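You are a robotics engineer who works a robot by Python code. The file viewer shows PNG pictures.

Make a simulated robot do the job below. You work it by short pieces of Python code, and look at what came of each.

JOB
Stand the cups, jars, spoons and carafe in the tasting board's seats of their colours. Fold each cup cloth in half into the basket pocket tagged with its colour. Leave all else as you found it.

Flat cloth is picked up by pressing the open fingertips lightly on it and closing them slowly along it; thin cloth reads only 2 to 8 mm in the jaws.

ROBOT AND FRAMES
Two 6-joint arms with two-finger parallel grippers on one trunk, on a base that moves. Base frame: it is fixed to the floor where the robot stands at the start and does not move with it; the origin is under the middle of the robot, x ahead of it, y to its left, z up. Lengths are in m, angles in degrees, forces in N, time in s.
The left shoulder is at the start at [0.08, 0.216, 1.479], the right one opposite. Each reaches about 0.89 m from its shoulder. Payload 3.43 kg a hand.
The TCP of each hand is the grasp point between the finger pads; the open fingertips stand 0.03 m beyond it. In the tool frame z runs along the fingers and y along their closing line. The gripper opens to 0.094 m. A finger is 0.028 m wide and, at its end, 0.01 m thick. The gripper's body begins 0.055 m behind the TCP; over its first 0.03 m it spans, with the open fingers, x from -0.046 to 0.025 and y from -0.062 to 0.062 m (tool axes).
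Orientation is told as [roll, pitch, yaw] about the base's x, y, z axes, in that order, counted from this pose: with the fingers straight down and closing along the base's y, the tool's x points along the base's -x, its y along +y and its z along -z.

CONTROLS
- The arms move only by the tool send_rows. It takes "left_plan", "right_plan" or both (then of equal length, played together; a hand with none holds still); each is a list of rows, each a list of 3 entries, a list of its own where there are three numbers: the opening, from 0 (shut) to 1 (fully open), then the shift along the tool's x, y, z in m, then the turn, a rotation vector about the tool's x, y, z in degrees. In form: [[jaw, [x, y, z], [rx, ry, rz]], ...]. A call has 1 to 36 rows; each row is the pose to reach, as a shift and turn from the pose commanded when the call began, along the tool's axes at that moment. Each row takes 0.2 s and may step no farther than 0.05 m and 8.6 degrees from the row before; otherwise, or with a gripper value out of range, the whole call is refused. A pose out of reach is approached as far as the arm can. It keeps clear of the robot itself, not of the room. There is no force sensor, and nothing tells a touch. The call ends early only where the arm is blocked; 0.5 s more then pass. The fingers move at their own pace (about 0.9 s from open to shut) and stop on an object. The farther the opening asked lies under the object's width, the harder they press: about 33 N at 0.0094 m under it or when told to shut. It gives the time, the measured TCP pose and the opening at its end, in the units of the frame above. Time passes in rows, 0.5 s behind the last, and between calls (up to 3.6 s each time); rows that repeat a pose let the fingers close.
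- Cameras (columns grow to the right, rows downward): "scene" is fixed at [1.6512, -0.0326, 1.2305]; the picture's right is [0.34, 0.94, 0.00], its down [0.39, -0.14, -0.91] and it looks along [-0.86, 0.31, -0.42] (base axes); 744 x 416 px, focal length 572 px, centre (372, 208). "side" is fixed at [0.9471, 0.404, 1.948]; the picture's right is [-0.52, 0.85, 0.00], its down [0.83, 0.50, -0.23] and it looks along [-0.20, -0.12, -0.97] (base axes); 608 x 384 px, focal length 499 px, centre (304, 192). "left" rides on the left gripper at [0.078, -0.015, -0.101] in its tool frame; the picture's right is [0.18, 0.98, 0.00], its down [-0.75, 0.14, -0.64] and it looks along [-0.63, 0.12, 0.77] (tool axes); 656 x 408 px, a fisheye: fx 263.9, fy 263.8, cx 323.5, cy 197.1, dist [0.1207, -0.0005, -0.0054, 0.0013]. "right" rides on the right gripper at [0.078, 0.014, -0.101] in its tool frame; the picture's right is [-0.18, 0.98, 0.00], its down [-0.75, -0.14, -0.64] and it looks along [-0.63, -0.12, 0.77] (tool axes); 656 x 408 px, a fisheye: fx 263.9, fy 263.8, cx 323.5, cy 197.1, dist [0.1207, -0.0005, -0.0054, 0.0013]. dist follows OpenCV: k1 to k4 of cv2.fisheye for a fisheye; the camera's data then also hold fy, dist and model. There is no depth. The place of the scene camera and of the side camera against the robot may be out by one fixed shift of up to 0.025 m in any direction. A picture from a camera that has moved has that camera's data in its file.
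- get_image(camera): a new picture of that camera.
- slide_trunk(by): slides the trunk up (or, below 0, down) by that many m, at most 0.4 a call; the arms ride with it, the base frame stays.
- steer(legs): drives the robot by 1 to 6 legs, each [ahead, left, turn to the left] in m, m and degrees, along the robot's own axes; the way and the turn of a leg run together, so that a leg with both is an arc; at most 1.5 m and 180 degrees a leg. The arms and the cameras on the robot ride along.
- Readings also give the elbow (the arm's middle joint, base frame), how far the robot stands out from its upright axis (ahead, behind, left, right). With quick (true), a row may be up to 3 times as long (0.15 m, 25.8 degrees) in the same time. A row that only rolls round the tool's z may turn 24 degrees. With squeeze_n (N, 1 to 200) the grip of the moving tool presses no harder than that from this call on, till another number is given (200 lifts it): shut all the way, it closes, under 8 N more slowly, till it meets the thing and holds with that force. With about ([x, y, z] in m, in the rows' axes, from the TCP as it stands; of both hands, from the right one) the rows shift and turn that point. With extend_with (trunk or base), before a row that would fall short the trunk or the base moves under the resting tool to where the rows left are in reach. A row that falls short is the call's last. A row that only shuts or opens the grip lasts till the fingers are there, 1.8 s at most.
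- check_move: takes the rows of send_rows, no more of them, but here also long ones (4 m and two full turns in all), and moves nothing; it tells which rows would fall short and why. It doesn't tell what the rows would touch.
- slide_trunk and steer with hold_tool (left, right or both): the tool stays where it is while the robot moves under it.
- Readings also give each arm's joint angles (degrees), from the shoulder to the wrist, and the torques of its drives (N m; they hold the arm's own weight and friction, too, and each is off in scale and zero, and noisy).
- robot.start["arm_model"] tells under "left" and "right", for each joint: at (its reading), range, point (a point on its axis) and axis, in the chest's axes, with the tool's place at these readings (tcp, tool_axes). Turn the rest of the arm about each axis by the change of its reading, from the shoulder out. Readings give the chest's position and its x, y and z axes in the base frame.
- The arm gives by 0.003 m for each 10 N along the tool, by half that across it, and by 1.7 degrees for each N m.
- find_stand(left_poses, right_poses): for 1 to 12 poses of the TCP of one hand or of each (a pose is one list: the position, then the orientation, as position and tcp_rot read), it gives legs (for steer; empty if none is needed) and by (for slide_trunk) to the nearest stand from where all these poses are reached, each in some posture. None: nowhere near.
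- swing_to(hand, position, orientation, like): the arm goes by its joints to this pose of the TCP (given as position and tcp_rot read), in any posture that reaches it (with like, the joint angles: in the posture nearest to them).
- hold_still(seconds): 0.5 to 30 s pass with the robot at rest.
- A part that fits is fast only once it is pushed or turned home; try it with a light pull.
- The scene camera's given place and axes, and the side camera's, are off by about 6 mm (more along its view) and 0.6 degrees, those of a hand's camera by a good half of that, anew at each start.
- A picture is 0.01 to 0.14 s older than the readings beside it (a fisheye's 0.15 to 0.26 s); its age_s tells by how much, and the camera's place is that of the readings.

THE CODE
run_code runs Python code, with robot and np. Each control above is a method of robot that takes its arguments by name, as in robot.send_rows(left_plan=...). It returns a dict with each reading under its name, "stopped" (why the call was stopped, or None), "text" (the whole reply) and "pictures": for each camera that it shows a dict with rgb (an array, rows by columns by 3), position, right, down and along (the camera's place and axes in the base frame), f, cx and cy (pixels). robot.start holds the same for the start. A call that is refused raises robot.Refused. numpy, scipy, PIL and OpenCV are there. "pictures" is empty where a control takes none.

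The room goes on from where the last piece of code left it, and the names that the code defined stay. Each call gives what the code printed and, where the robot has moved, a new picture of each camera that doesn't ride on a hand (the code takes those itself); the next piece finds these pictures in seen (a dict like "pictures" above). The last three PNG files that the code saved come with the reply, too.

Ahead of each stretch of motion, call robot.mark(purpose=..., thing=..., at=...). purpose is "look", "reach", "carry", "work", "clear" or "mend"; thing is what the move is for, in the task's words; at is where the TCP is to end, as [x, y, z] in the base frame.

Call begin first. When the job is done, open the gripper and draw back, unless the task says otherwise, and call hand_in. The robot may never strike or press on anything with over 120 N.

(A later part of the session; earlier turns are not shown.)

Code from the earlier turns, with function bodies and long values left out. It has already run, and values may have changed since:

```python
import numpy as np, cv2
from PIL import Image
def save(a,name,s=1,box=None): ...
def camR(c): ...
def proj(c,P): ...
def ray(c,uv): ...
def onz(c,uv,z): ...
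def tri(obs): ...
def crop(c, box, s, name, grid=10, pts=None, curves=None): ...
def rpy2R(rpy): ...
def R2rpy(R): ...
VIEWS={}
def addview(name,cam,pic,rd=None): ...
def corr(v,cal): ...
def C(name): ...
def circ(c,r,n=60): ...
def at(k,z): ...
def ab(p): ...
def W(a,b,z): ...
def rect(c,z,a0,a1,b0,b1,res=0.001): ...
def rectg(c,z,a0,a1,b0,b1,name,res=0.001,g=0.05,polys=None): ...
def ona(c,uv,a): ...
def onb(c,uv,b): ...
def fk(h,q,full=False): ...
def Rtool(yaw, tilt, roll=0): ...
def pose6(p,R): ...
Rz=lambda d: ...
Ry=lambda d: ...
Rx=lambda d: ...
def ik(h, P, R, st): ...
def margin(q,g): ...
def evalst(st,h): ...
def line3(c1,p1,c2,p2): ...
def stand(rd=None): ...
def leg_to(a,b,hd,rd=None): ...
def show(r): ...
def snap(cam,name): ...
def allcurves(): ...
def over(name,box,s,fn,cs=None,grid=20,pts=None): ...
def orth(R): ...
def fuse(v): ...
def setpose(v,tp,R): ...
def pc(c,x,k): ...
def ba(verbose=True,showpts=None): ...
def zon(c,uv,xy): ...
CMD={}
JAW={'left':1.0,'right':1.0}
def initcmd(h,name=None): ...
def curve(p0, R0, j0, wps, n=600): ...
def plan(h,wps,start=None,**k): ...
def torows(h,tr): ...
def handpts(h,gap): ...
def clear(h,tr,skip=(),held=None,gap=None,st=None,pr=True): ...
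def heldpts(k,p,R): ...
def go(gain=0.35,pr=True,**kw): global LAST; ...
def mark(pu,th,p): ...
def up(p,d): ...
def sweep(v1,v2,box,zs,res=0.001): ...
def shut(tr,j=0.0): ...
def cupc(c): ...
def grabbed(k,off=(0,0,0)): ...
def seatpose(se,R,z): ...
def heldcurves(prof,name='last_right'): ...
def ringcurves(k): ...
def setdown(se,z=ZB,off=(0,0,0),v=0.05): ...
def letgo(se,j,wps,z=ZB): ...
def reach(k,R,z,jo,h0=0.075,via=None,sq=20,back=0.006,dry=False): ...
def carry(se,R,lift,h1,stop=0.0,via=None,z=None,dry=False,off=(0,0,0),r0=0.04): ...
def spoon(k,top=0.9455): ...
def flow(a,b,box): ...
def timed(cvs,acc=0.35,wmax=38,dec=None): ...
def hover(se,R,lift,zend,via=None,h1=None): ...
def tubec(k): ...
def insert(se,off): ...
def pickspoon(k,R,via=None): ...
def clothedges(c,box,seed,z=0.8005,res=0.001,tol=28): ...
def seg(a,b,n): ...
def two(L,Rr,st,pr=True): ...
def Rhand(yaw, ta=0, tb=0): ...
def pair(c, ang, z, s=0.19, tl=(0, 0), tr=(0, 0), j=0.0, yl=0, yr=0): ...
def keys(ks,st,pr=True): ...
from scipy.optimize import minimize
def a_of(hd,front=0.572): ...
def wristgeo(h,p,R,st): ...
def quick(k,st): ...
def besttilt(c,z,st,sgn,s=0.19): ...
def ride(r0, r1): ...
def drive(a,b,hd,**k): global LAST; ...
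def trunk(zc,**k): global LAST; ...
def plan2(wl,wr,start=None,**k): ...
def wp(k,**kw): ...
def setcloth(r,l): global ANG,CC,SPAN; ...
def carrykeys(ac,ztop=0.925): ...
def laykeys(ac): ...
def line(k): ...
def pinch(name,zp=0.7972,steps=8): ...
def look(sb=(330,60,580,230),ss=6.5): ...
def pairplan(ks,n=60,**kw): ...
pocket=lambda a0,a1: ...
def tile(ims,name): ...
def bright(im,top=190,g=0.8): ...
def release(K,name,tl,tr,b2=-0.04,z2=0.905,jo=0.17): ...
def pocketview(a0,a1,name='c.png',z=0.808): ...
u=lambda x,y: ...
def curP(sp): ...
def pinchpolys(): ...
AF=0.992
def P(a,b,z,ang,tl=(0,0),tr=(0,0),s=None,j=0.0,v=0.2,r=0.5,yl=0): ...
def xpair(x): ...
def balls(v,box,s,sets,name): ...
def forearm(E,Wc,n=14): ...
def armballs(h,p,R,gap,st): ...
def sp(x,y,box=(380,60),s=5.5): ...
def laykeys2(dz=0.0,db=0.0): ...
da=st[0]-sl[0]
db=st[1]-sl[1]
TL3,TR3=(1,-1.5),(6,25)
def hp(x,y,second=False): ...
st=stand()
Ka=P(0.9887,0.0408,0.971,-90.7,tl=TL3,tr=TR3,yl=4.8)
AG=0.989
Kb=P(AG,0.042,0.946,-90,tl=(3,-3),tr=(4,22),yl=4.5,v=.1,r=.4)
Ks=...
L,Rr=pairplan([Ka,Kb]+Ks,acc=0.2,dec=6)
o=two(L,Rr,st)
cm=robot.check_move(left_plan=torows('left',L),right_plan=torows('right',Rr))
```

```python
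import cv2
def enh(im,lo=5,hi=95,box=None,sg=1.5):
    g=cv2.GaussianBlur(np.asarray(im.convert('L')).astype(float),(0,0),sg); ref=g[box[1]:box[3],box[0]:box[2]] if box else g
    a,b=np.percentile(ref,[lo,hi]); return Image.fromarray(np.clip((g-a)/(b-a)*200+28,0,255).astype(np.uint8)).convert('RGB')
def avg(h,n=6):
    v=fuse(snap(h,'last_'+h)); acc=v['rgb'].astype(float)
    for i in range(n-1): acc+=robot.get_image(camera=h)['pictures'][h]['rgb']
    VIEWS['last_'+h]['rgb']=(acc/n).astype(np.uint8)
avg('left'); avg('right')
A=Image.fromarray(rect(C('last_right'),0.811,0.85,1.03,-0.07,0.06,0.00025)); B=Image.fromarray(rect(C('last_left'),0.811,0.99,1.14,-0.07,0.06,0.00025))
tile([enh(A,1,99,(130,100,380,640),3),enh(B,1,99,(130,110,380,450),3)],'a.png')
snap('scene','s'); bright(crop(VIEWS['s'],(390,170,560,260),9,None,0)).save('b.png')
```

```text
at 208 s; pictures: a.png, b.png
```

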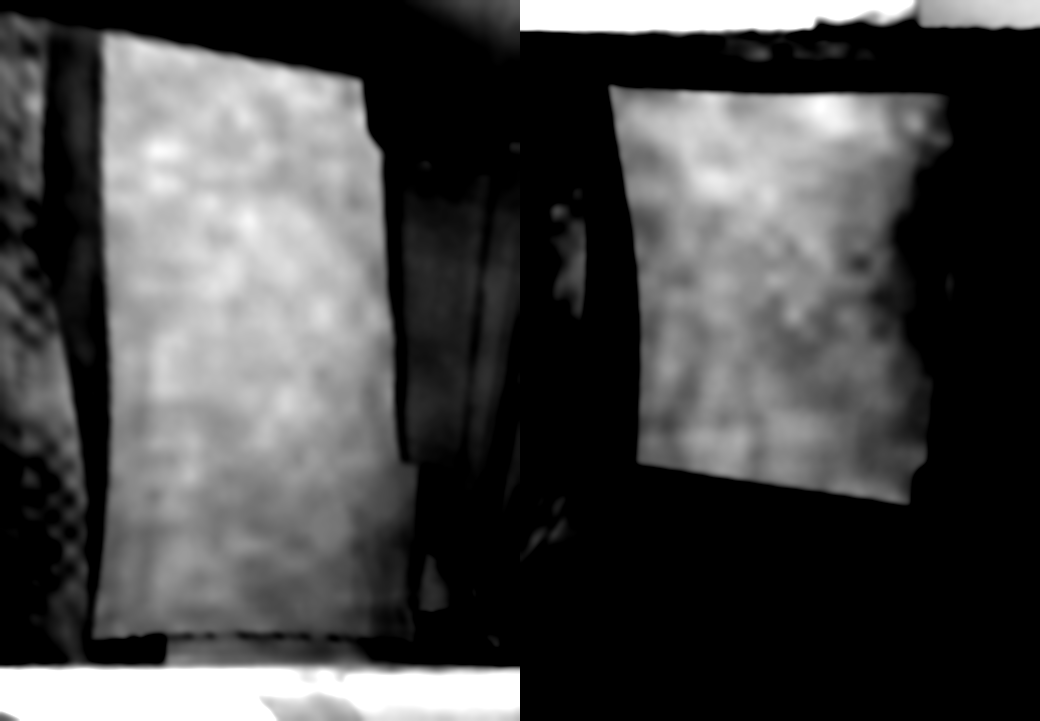

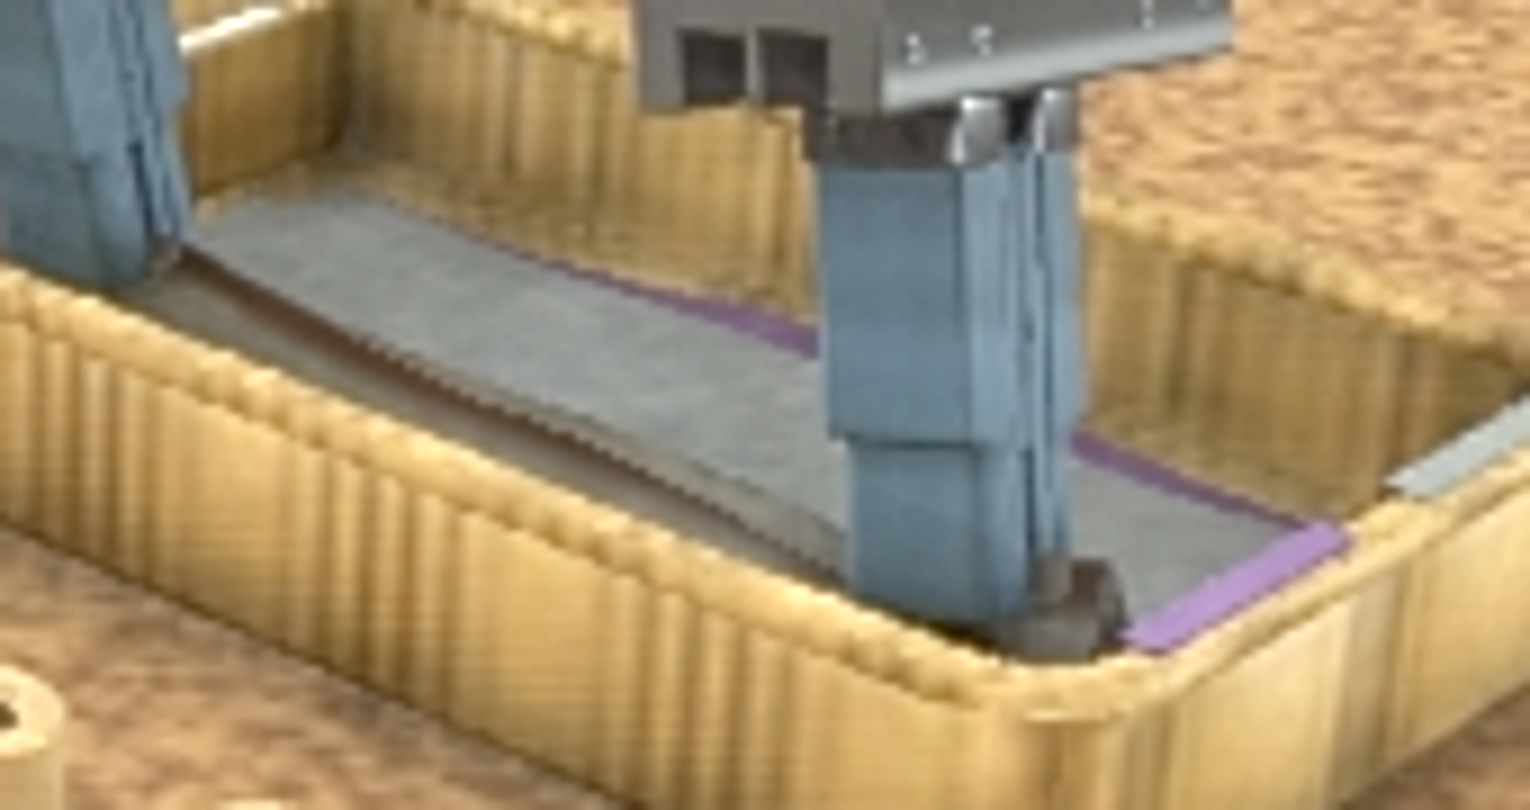

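```python
for v in('k6','left9','right9','right8','left8'):
    c=VIEWS[v]; print(v,ab(np.array(c['position'])).round(3))
acc=0
for i in range(8): acc=acc+robot.get_image(camera='side')['pictures']['side']['rgb'].astype(float)
snap('side','sd'); VIEWS['sd']['rgb']=(acc/8).astype(np.uint8)
tile([bright(rectg(C(v),0.808,0.55,0.86,-0.13,0.07,None,0.00035,0.02)) for v in('k6','right9','sd')],'a.png')
tile([Image.fromarray(VIEWS[v]['rgb']) for v in('k6','right9','left9')],'b.png')
```

```text
k6 [ 0.531 -0.064  0.946]
left9 [ 0.882 -0.024  1.035]
right9 [ 0.531 -0.032  1.036]
right8 [0.531 0.096 1.062]
left8 [0.88  0.114 1.06 ]
at 208 s; pictures: a.png, b.png
```

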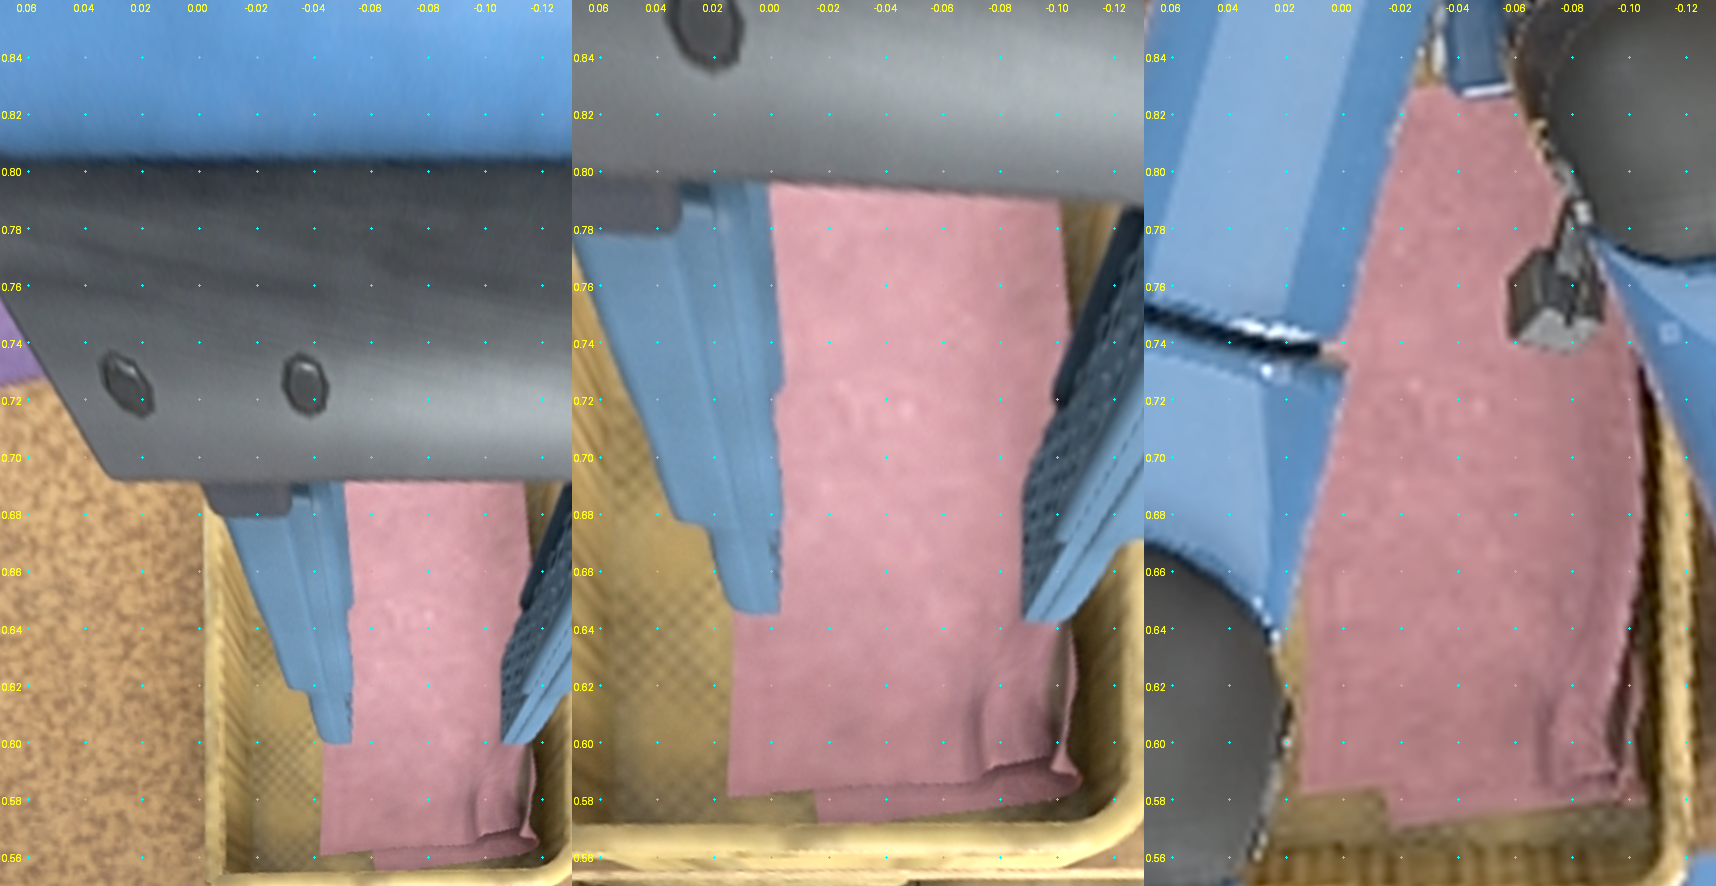

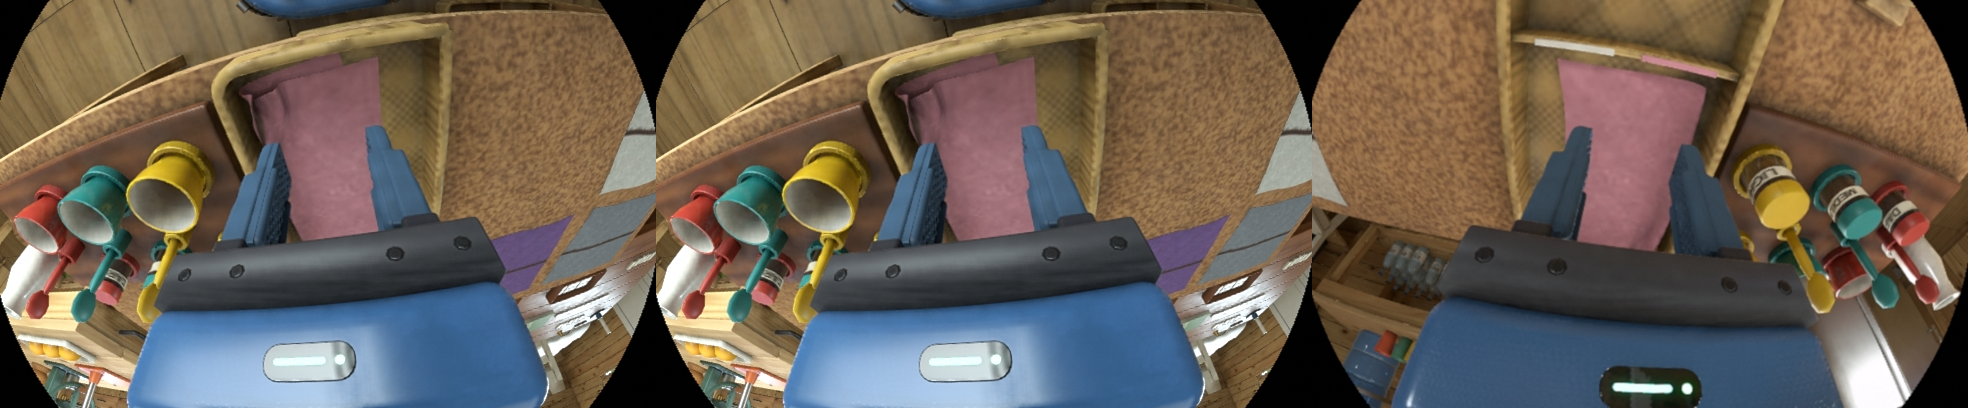

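```python
bright(crop(VIEWS['right9'],(230,40,400,160),10,None,0)).save('a.png')
bright(crop(VIEWS['left9'],(230,40,420,160),9,None,0)).save('b.png')
snap('scene','s'); bright(crop(VIEWS['s'],(270,125,400,200),11,None,0)).save('c.png')
```

```text
at 208 s; pictures: a.png, b.png, c.png
```

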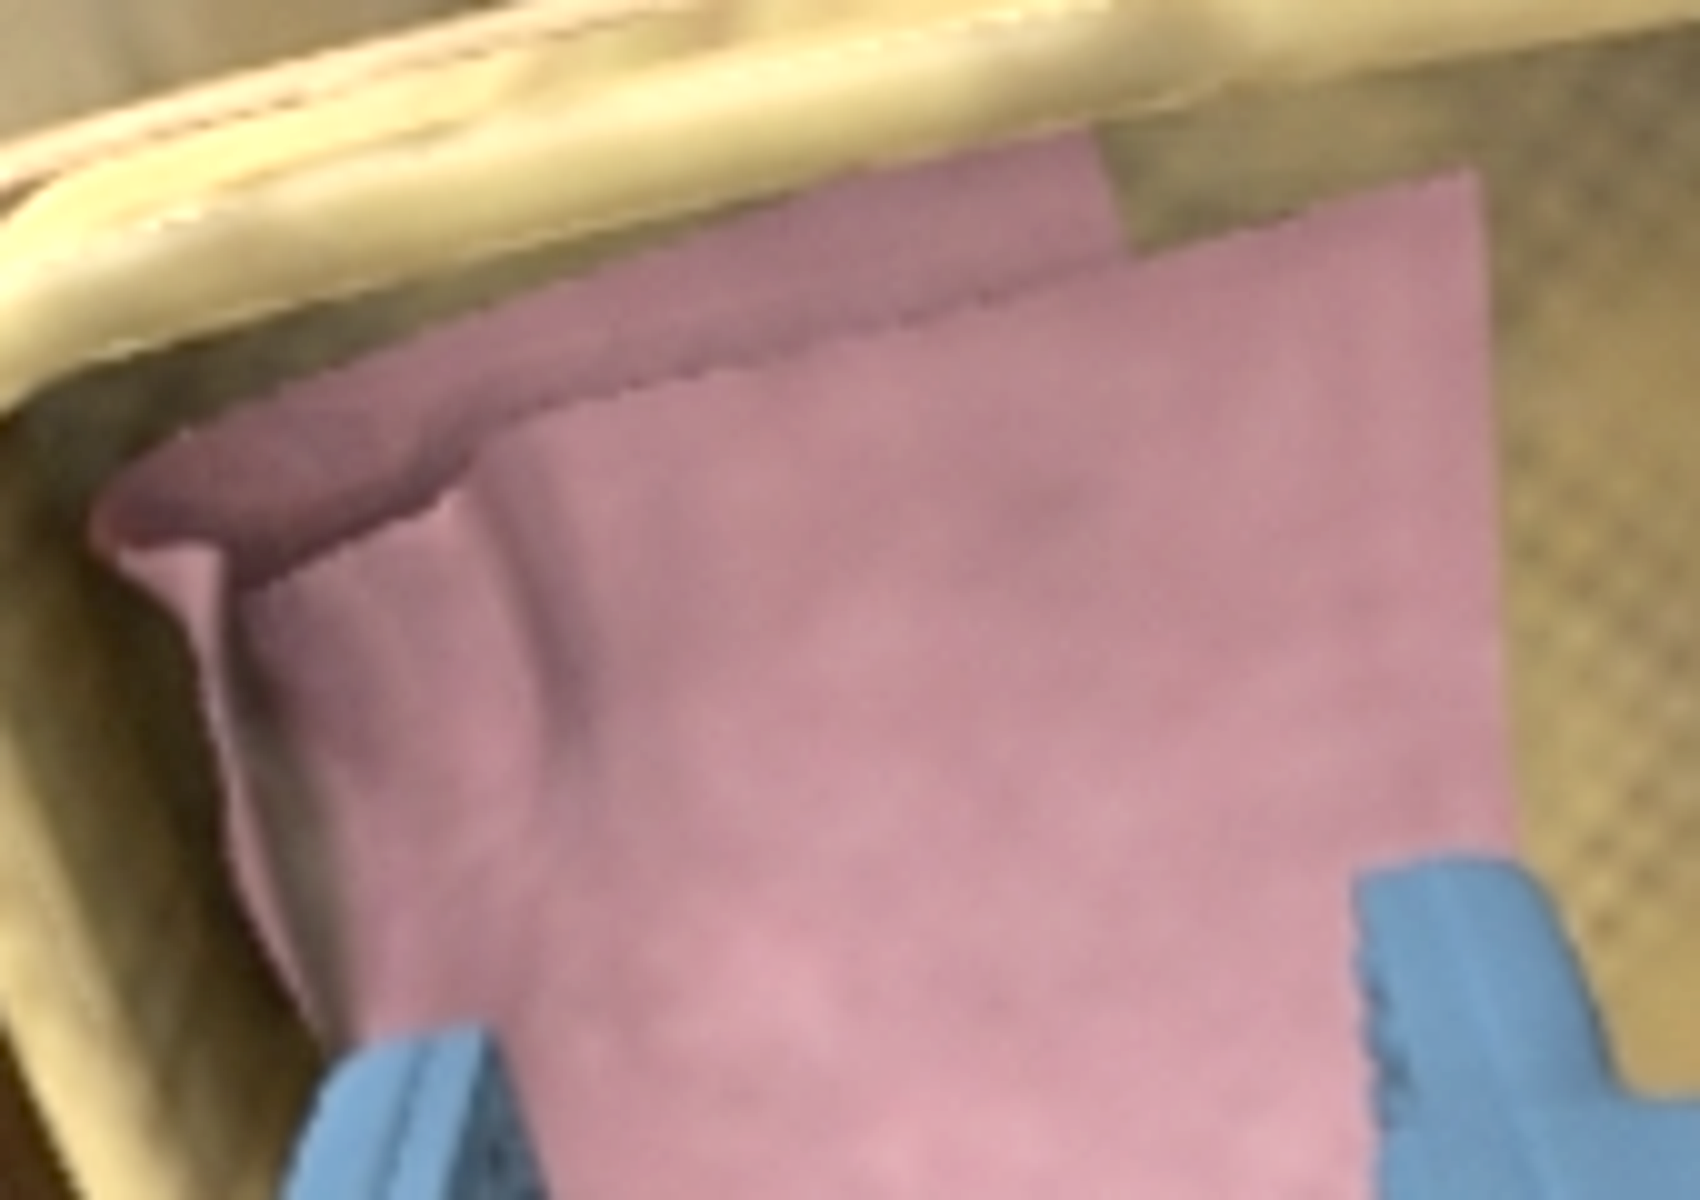

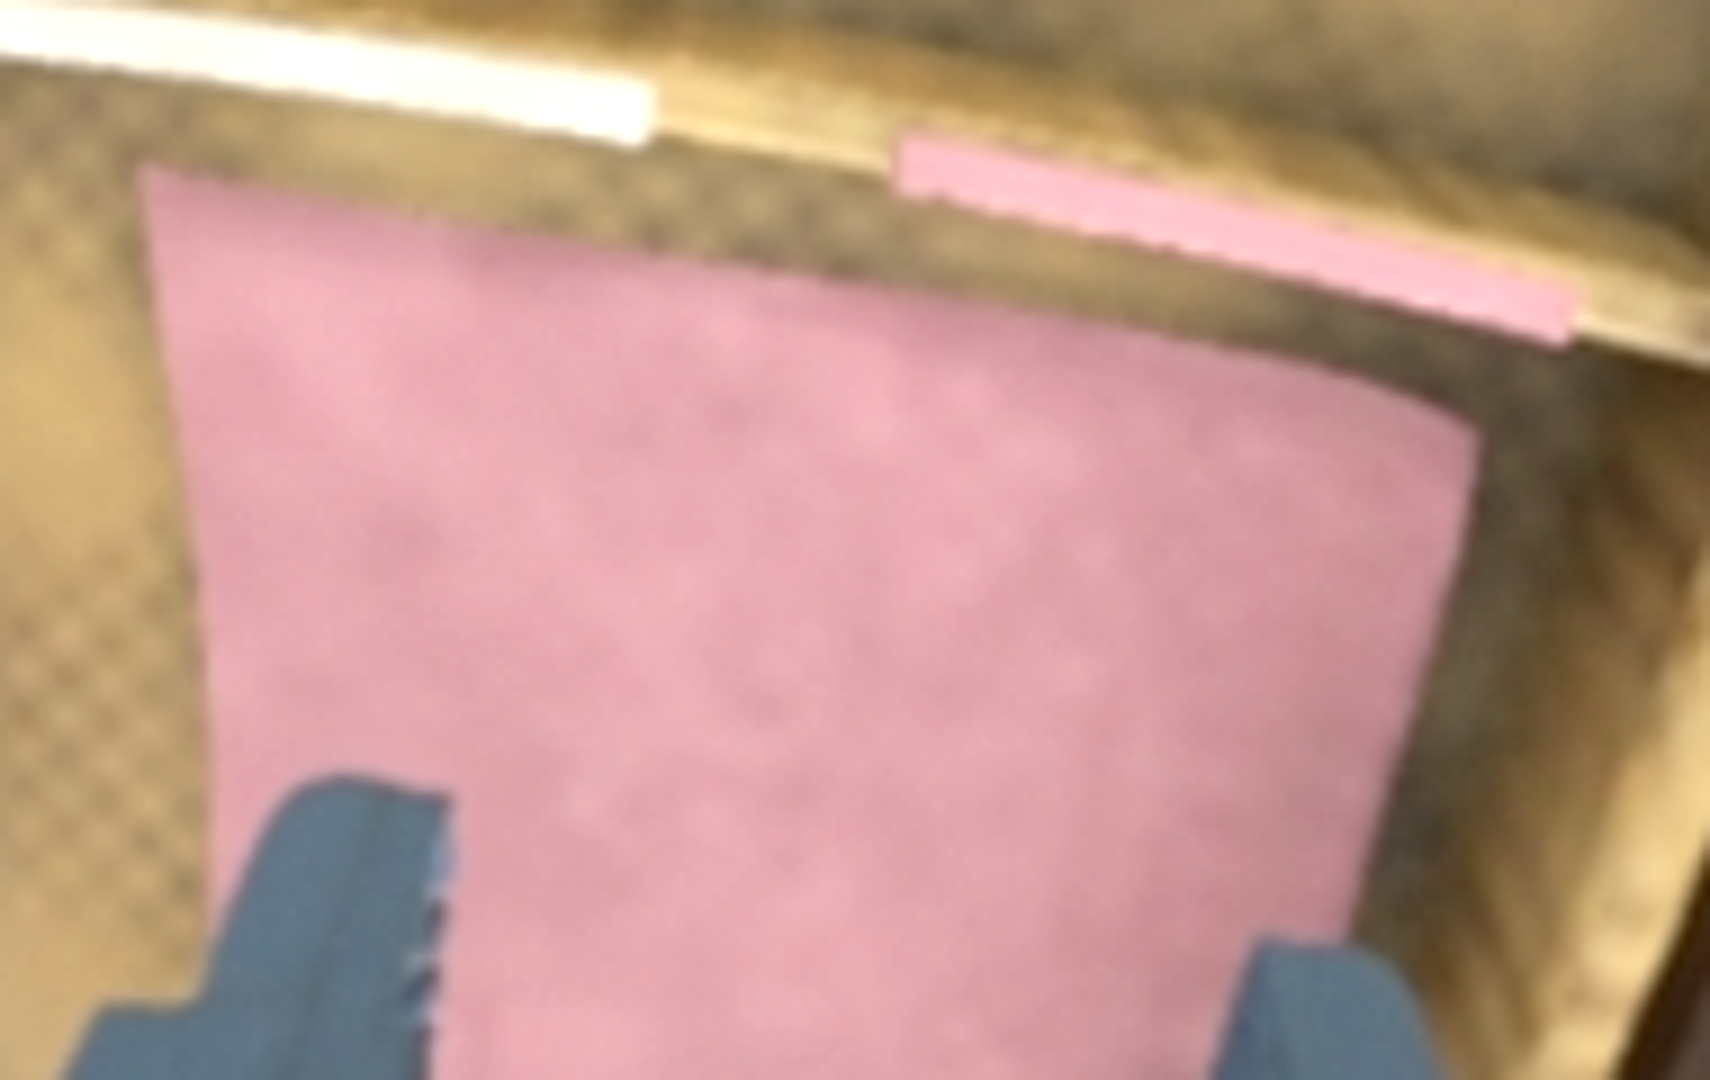

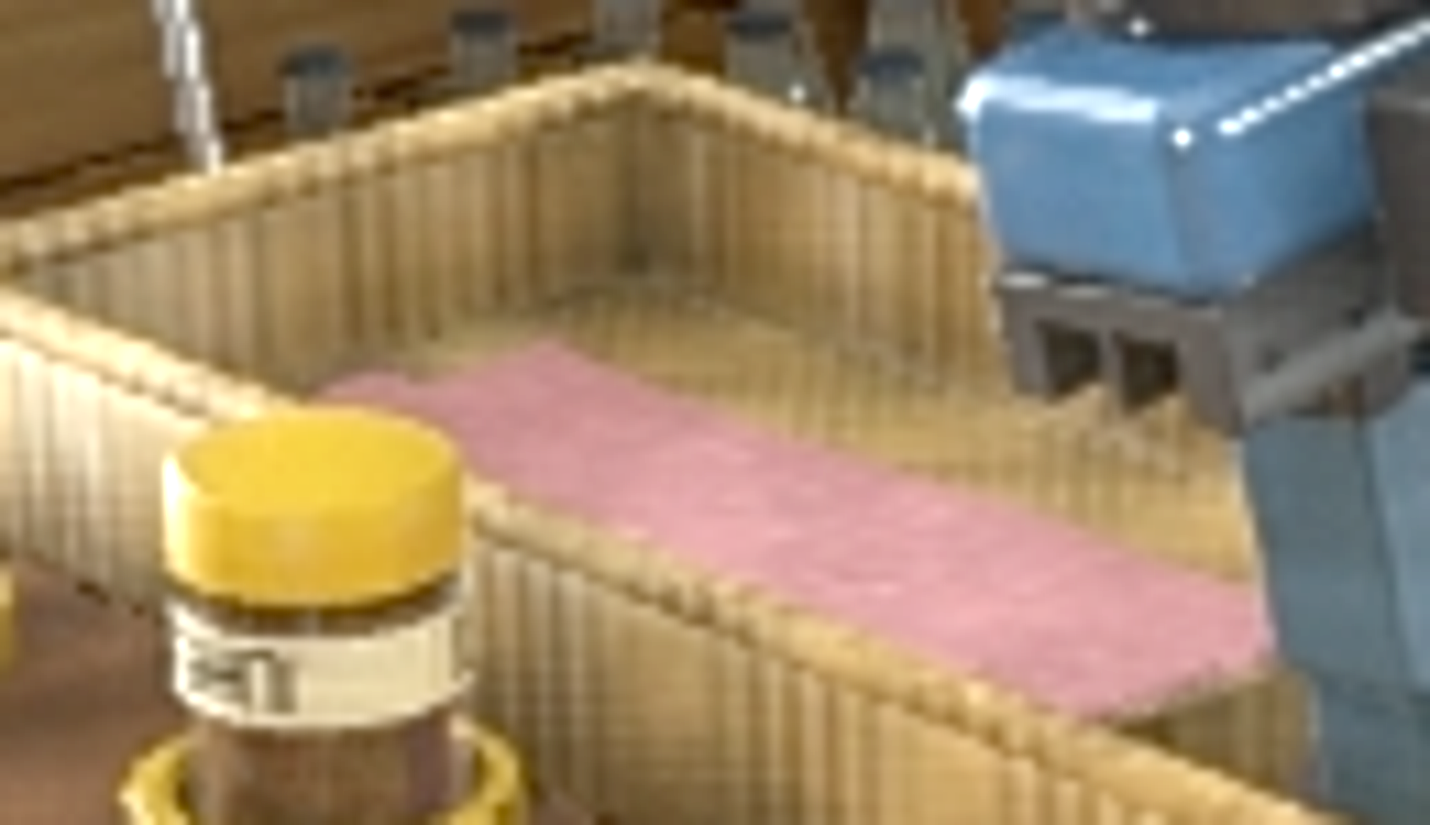

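```python
def P(a,b,z,ang,tl=(0,0),tr=(0,0),s=None,j=0.0,v=0.2,r=0.5,yl=0,yr=0): return dict(x=np.array([a,b,z,ang,*tl,*tr,s or SPAN,j,yl,yr],float),v=v,r=r)
def xpair(x): return pair(x[:2],x[3],x[2],x[8],x[4:6],x[6:8],x[9],yl=x[10],yr=x[11])
def besttilt2(c,z,st,s=0.157):
    def f(t):
        ml,mr,da,de=quick(pair(c,-90,z,s,t[:2],t[2:],yl=90,yr=90),st)
        return (t**2).sum()/100+max(0,6-ml)**2+max(0,6-mr)**2+(max(0,0.025-da)*600)**2+(max(0,0.008-de)*1000)**2
    r=minimize(f,[0,0,3,3],method='Nelder-Mead',options=dict(xatol=0.5,fatol=0.05,initial_simplex=np.array([0,0,3,3])+np.r_[np.zeros((1,4)),np.eye(4)*8]))
    return round(r.fun,1),r.x.round(0).tolist(),np.round(quick(pair(c,-90,z,s,r.x[:2],r.x[2:],yl=90,yr=90),st),3).tolist()
for s2 in((0.325,0.075,0,1.46),(0.325,0.06,0,1.50),(0.30,0.05,0,1.48),(0.31,0.02,0,1.49),(0.28,0.05,0,1.47)):
    print(s2)
    for b,z in((0.02,0.803),(0.045,1.055),(-0.088,0.925)): print('   ',b,z,besttilt2((0.706,b),z,s2))
```

```text
(0.325, 0.075, 0, 1.46)
    0.02 0.803 (np.float64(0.0), [-1.0, -1.0, 1.0, 1.0], [35.419, 30.584, 0.026, 0.017])
    0.045 1.055 (np.float64(12.6), [16.0, -10.0, 28.0, -0.0], [5.831, 4.985, 0.033, 0.199])
    -0.088 0.925 (np.float64(0.0), [0.0, -0.0, 0.0, -0.0], [19.672, 8.792, 0.033, 0.069])
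(0.325, 0.06, 0, 1.5)
    0.02 0.803 (np.float64(0.0), [-1.0, -0.0, 1.0, 1.0], [22.268, 37.484, 0.025, 0.018])
    0.045 1.055 (np.float64(3.6), [11.0, -6.0, 11.0, 10.0], [5.88, 5.906, 0.036, 0.205])
    -0.088 0.925 (np.float64(0.0), [0.0, -0.0, 0.0, -0.0], [25.846, 16.015, 0.033, 0.069])
(0.3, 0.05, 0, 1.48)
    0.02 0.803 (np.float64(0.1), [-1.0, -1.0, 2.0, 2.0], [23.908, 34.723, 0.025, 0.017])
    0.045 1.055 (np.float64(5.5), [13.0, -7.0, 14.0, 12.0], [5.833, 5.837, 0.035, 0.205])
    -0.088 0.925 (np.float64(0.0), [0.0, -0.0, 0.0, -0.0], [23.672, 11.323, 0.027, 0.069])
(0.31, 0.02, 0, 1.49)
    0.02 0.803 (np.float64(0.2), [-2.0, -1.0, 1.0, 3.0], [29.844, 37.364, 0.025, 0.017])
    0.045 1.055 (np.float64(4.9), [13.0, -7.0, 12.0, 11.0], [5.849, 5.904, 0.026, 0.205])
    -0.088 0.925 (np.float64(0.0), [-0.0, -0.0, 0.0, 0.0], [21.977, 13.201, 0.025, 0.069])
(0.28, 0.05, 0, 1.47)
    0.02 0.803 (np.float64(0.1), [-1.0, -1.0, 2.0, 2.0], [20.161, 33.82, 0.025, 0.017])
    0.045 1.055 (np.float64(6.4), [14.0, -7.0, 16.0, 11.0], [5.832, 5.865, 0.031, 0.204])
    -0.088 0.925 (np.float64(0.0), [-0.0, 0.0, 0.0, 1.0], [23.907, 9.128, 0.026, 0.069])
at 208 s; pictures: none, as the robot has not moved
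```

```python
st=stand(); x=Ks[-1]['x']; JP=0.385
Ko=P(*x[:4],tl=x[4:6],tr=x[6:8],j=0.17)
Kb=P(AG,-0.075,0.860,-90,tl=(15,-8),tr=(6,8),j=0.17,v=0.05,r=0.35)
Kc=P(AG-0.006,-0.062,0.895,-90,tl=(9,-5),tr=(6,11),j=0.3,v=0.12,yl=12,yr=12)
L,Rr=pairplan([Ko,Kb,Kc],acc=0.25,wmax=38,dec=7)
L=[(CMD['left'][0],CMD['left'][1],0.17)]+L; Rr=[(CMD['right'][0],CMD['right'][1],0.17)]+Rr
o=two(L,Rr,st)
cm=robot.check_move(left_plan=torows('left',L),right_plan=torows('right',Rr)); print(cm['text']); assert 'every row' in cm['text'] and o['thing'][0][0]>0.02 and o['basket'][0]>0.005 and o['arms'][0]>0.015
mark('clear','grey cup cloth',Rr[-1][0]); go(left=L,right=Rr)
fuse(snap('left','last_left')); fuse(snap('right','last_right')); snap('side','sd'); pocketview(0.84,1.15,'a.png',0.811); snap('scene','s'); crop(VIEWS['s'],(340,110,600,290),6,'b.png',0)
tile([bright(crop(VIEWS['last_left'],(200,50,400,210),4.5,None,0)),bright(crop(VIEWS['last_right'],(250,40,450,200),4.5,None,0))],'c.png')
```

```text
11 rows {'jl': (4.91, 0), 'jr': (4.588, 10), 'arms': (0.028, 3), 'basket': (0.017, 1), 'thing': ((0.029, 0), 'spY')}
every row is in reach
left at [ 1.0734 -0.0592  0.9258] err mm [-0.5  0.2  1.3] deg [-0.26 -0.17  0.2 ] gap 0.0277 chest z 1.3071 stopped None
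right at [ 0.8845 -0.0669  0.9255] err mm [0.2 0.8 1.3] deg [-0.19  0.2   0.09] gap 0.028 chest z 1.3071 stopped None
at 211 s; pictures: scene, side, a.png, b.png, c.png
```

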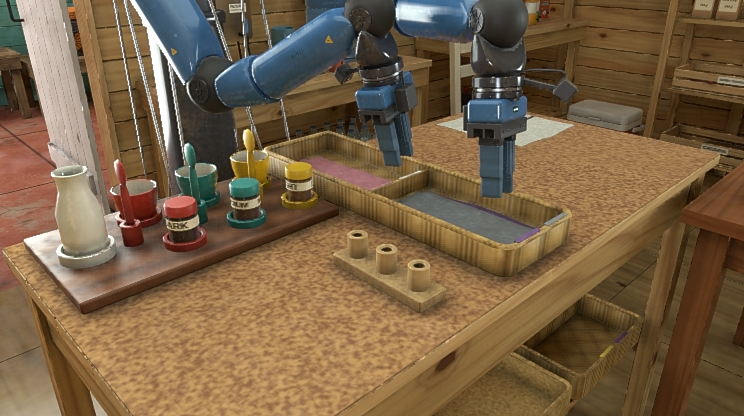

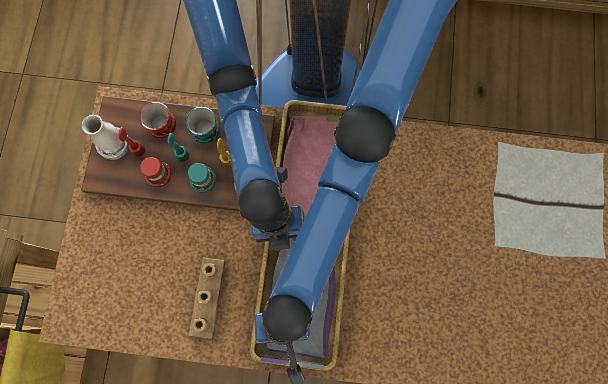

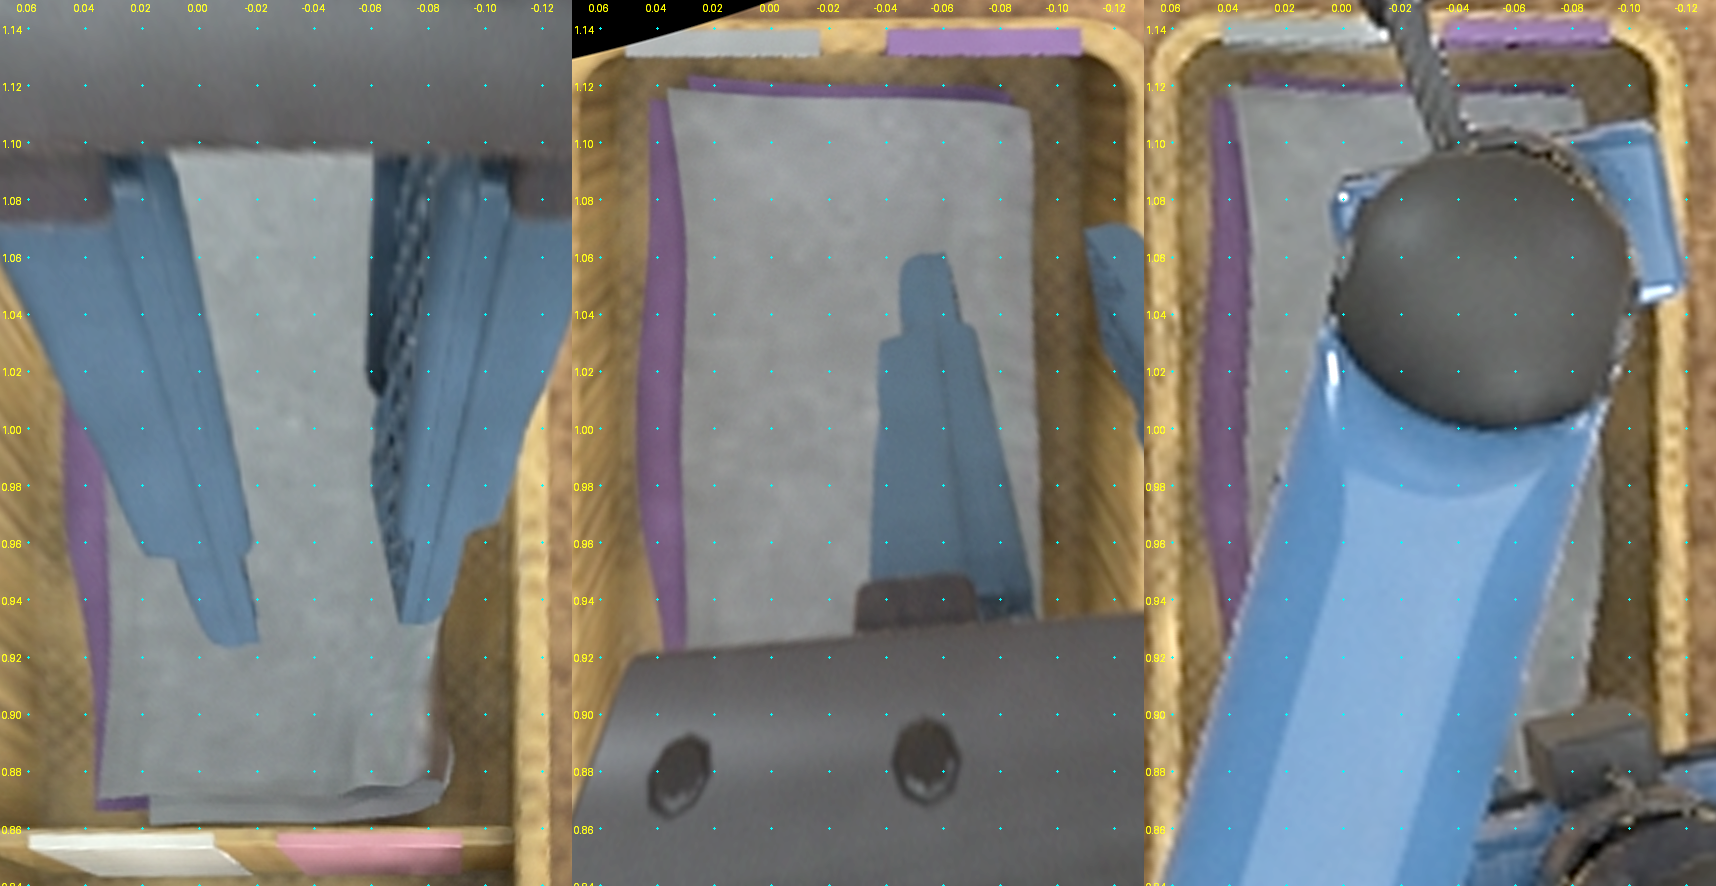

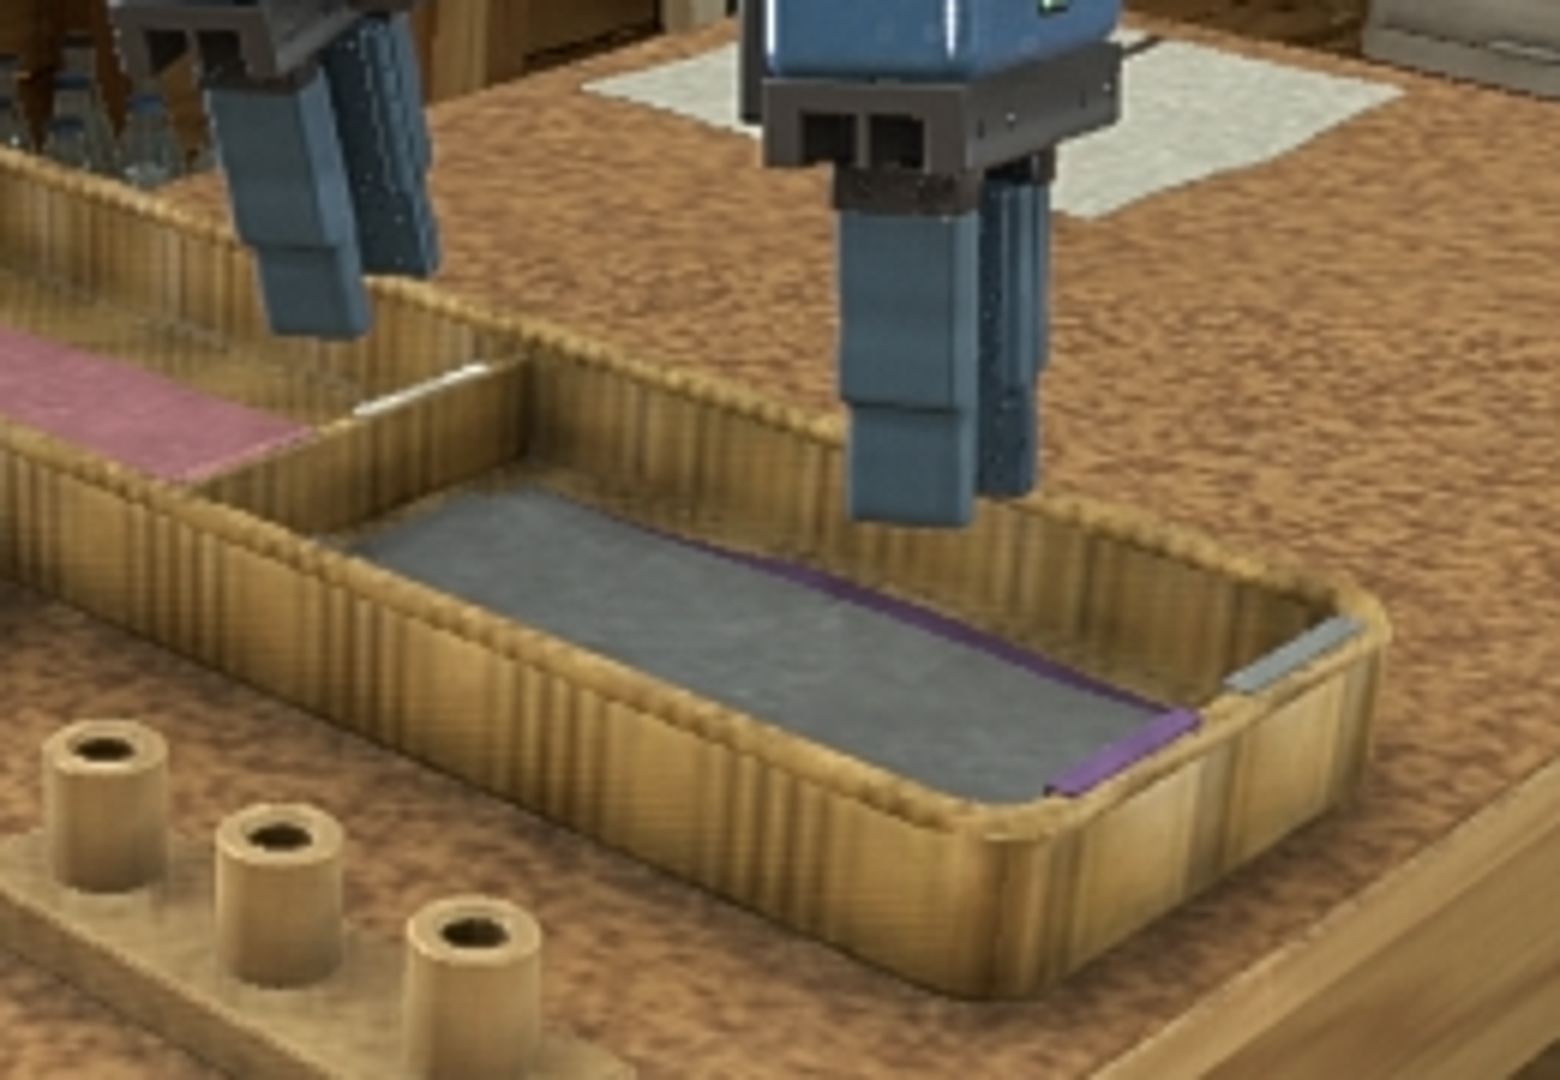

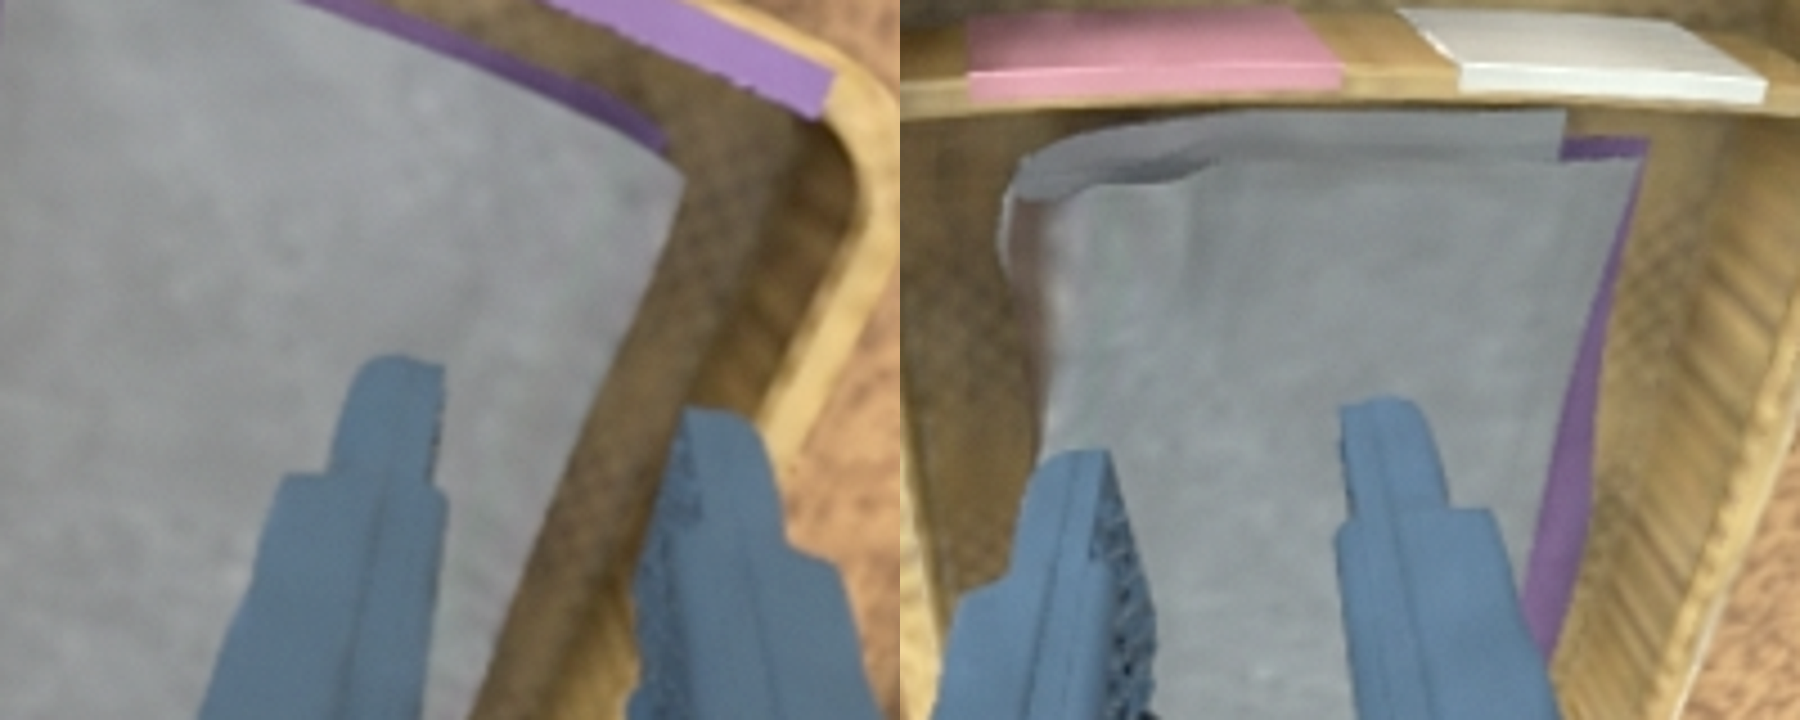

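```python
mark('mend','pink cup cloth',W(0.615,0.01,0.84)); trunk(1.495); drive(0.315,0.06,0)
for h in('left','right'): print(h,ab(CMD[h][0]+0.03*CMD[h][1][:,2]).round(4))
snap('side','sd'); snap('scene','s')
avg('right'); 
A=rectg(C('last_right'),0.807,0.55,0.86,-0.13,0.07,None,0.00035,0.02)
tile([bright(A),enh(A,1,99,(170,120,420,700),2.5)],'a.png')
```

```text
stand [ 0.3369 -0.0713 -0.4162  1.4947] None
leg [-0.022  0.131  0.416] t 2.0 stand [ 0.3142  0.0665 -0.0084  1.495 ] None
left [1.0556 0.0804 1.0836]
right [0.865  0.0799 1.0838]
at 216 s; pictures: scene, side, a.png
```

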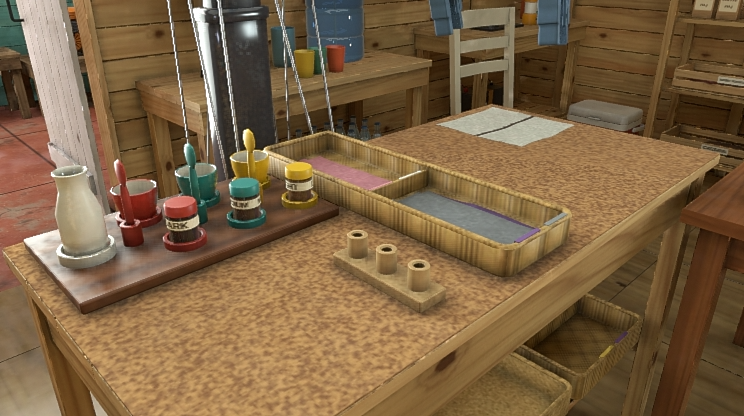

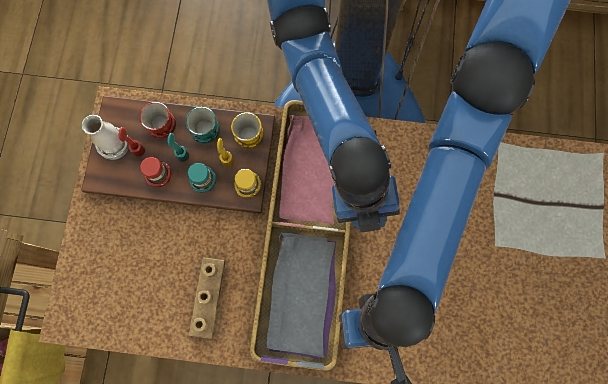

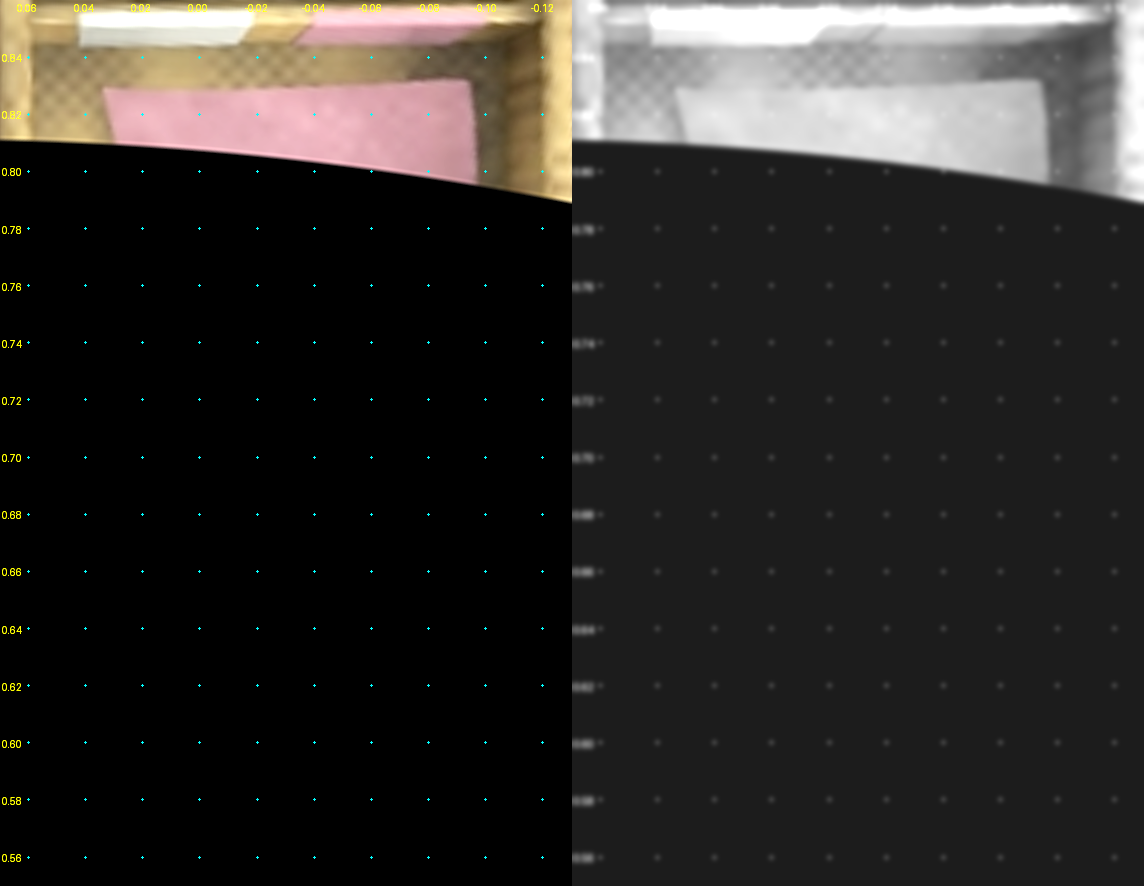

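```python
st=stand()
def curK():
    out=[]
    for h in('left','right'): out.append((CMD[h][0],CMD[h][1],JAW[h]))
    return out
setcloth((0.615,0.010),(0.798,0.026))
k1=pair(CC+np.array([0.02,0.006]),ANG,0.92,SPAN,j=JP,yl=80,yr=80); k2=pair(CC,ANG,0.835,SPAN,j=JP,yl=90,yr=90)
L,Rr=plan2([wp(k1[0],v=0.22,r=0.06),wp(k2[0],v=0.12)],[wp(k1[1],v=0.22,r=0.06),wp(k2[1],v=0.12)],dec=7)
o=two(L,Rr,st)
cm=robot.check_move(left_plan=torows('left',L),right_plan=torows('right',Rr)); print(cm['text'])
print([two([l],[r],st,False)['basket'][0] for l,r in zip(L,Rr)])
```

```text
[0.7065 0.018 ] -85.00323933542865 0.18369812192834203
17 rows {'jl': (9.088, 0), 'jr': (3.862, 2), 'arms': (0.022, 6), 'basket': (0.01, 16), 'thing': ((0.105, 16), 'cupY')}
every row is in reach
[0.225, 0.215, 0.201, 0.185, 0.169, 0.152, 0.136, 0.119, 0.103, 0.085, 0.068, 0.051, 0.03, 0.011, 0.01, 0.01, 0.01]
at 216 s; pictures: scene, side
```

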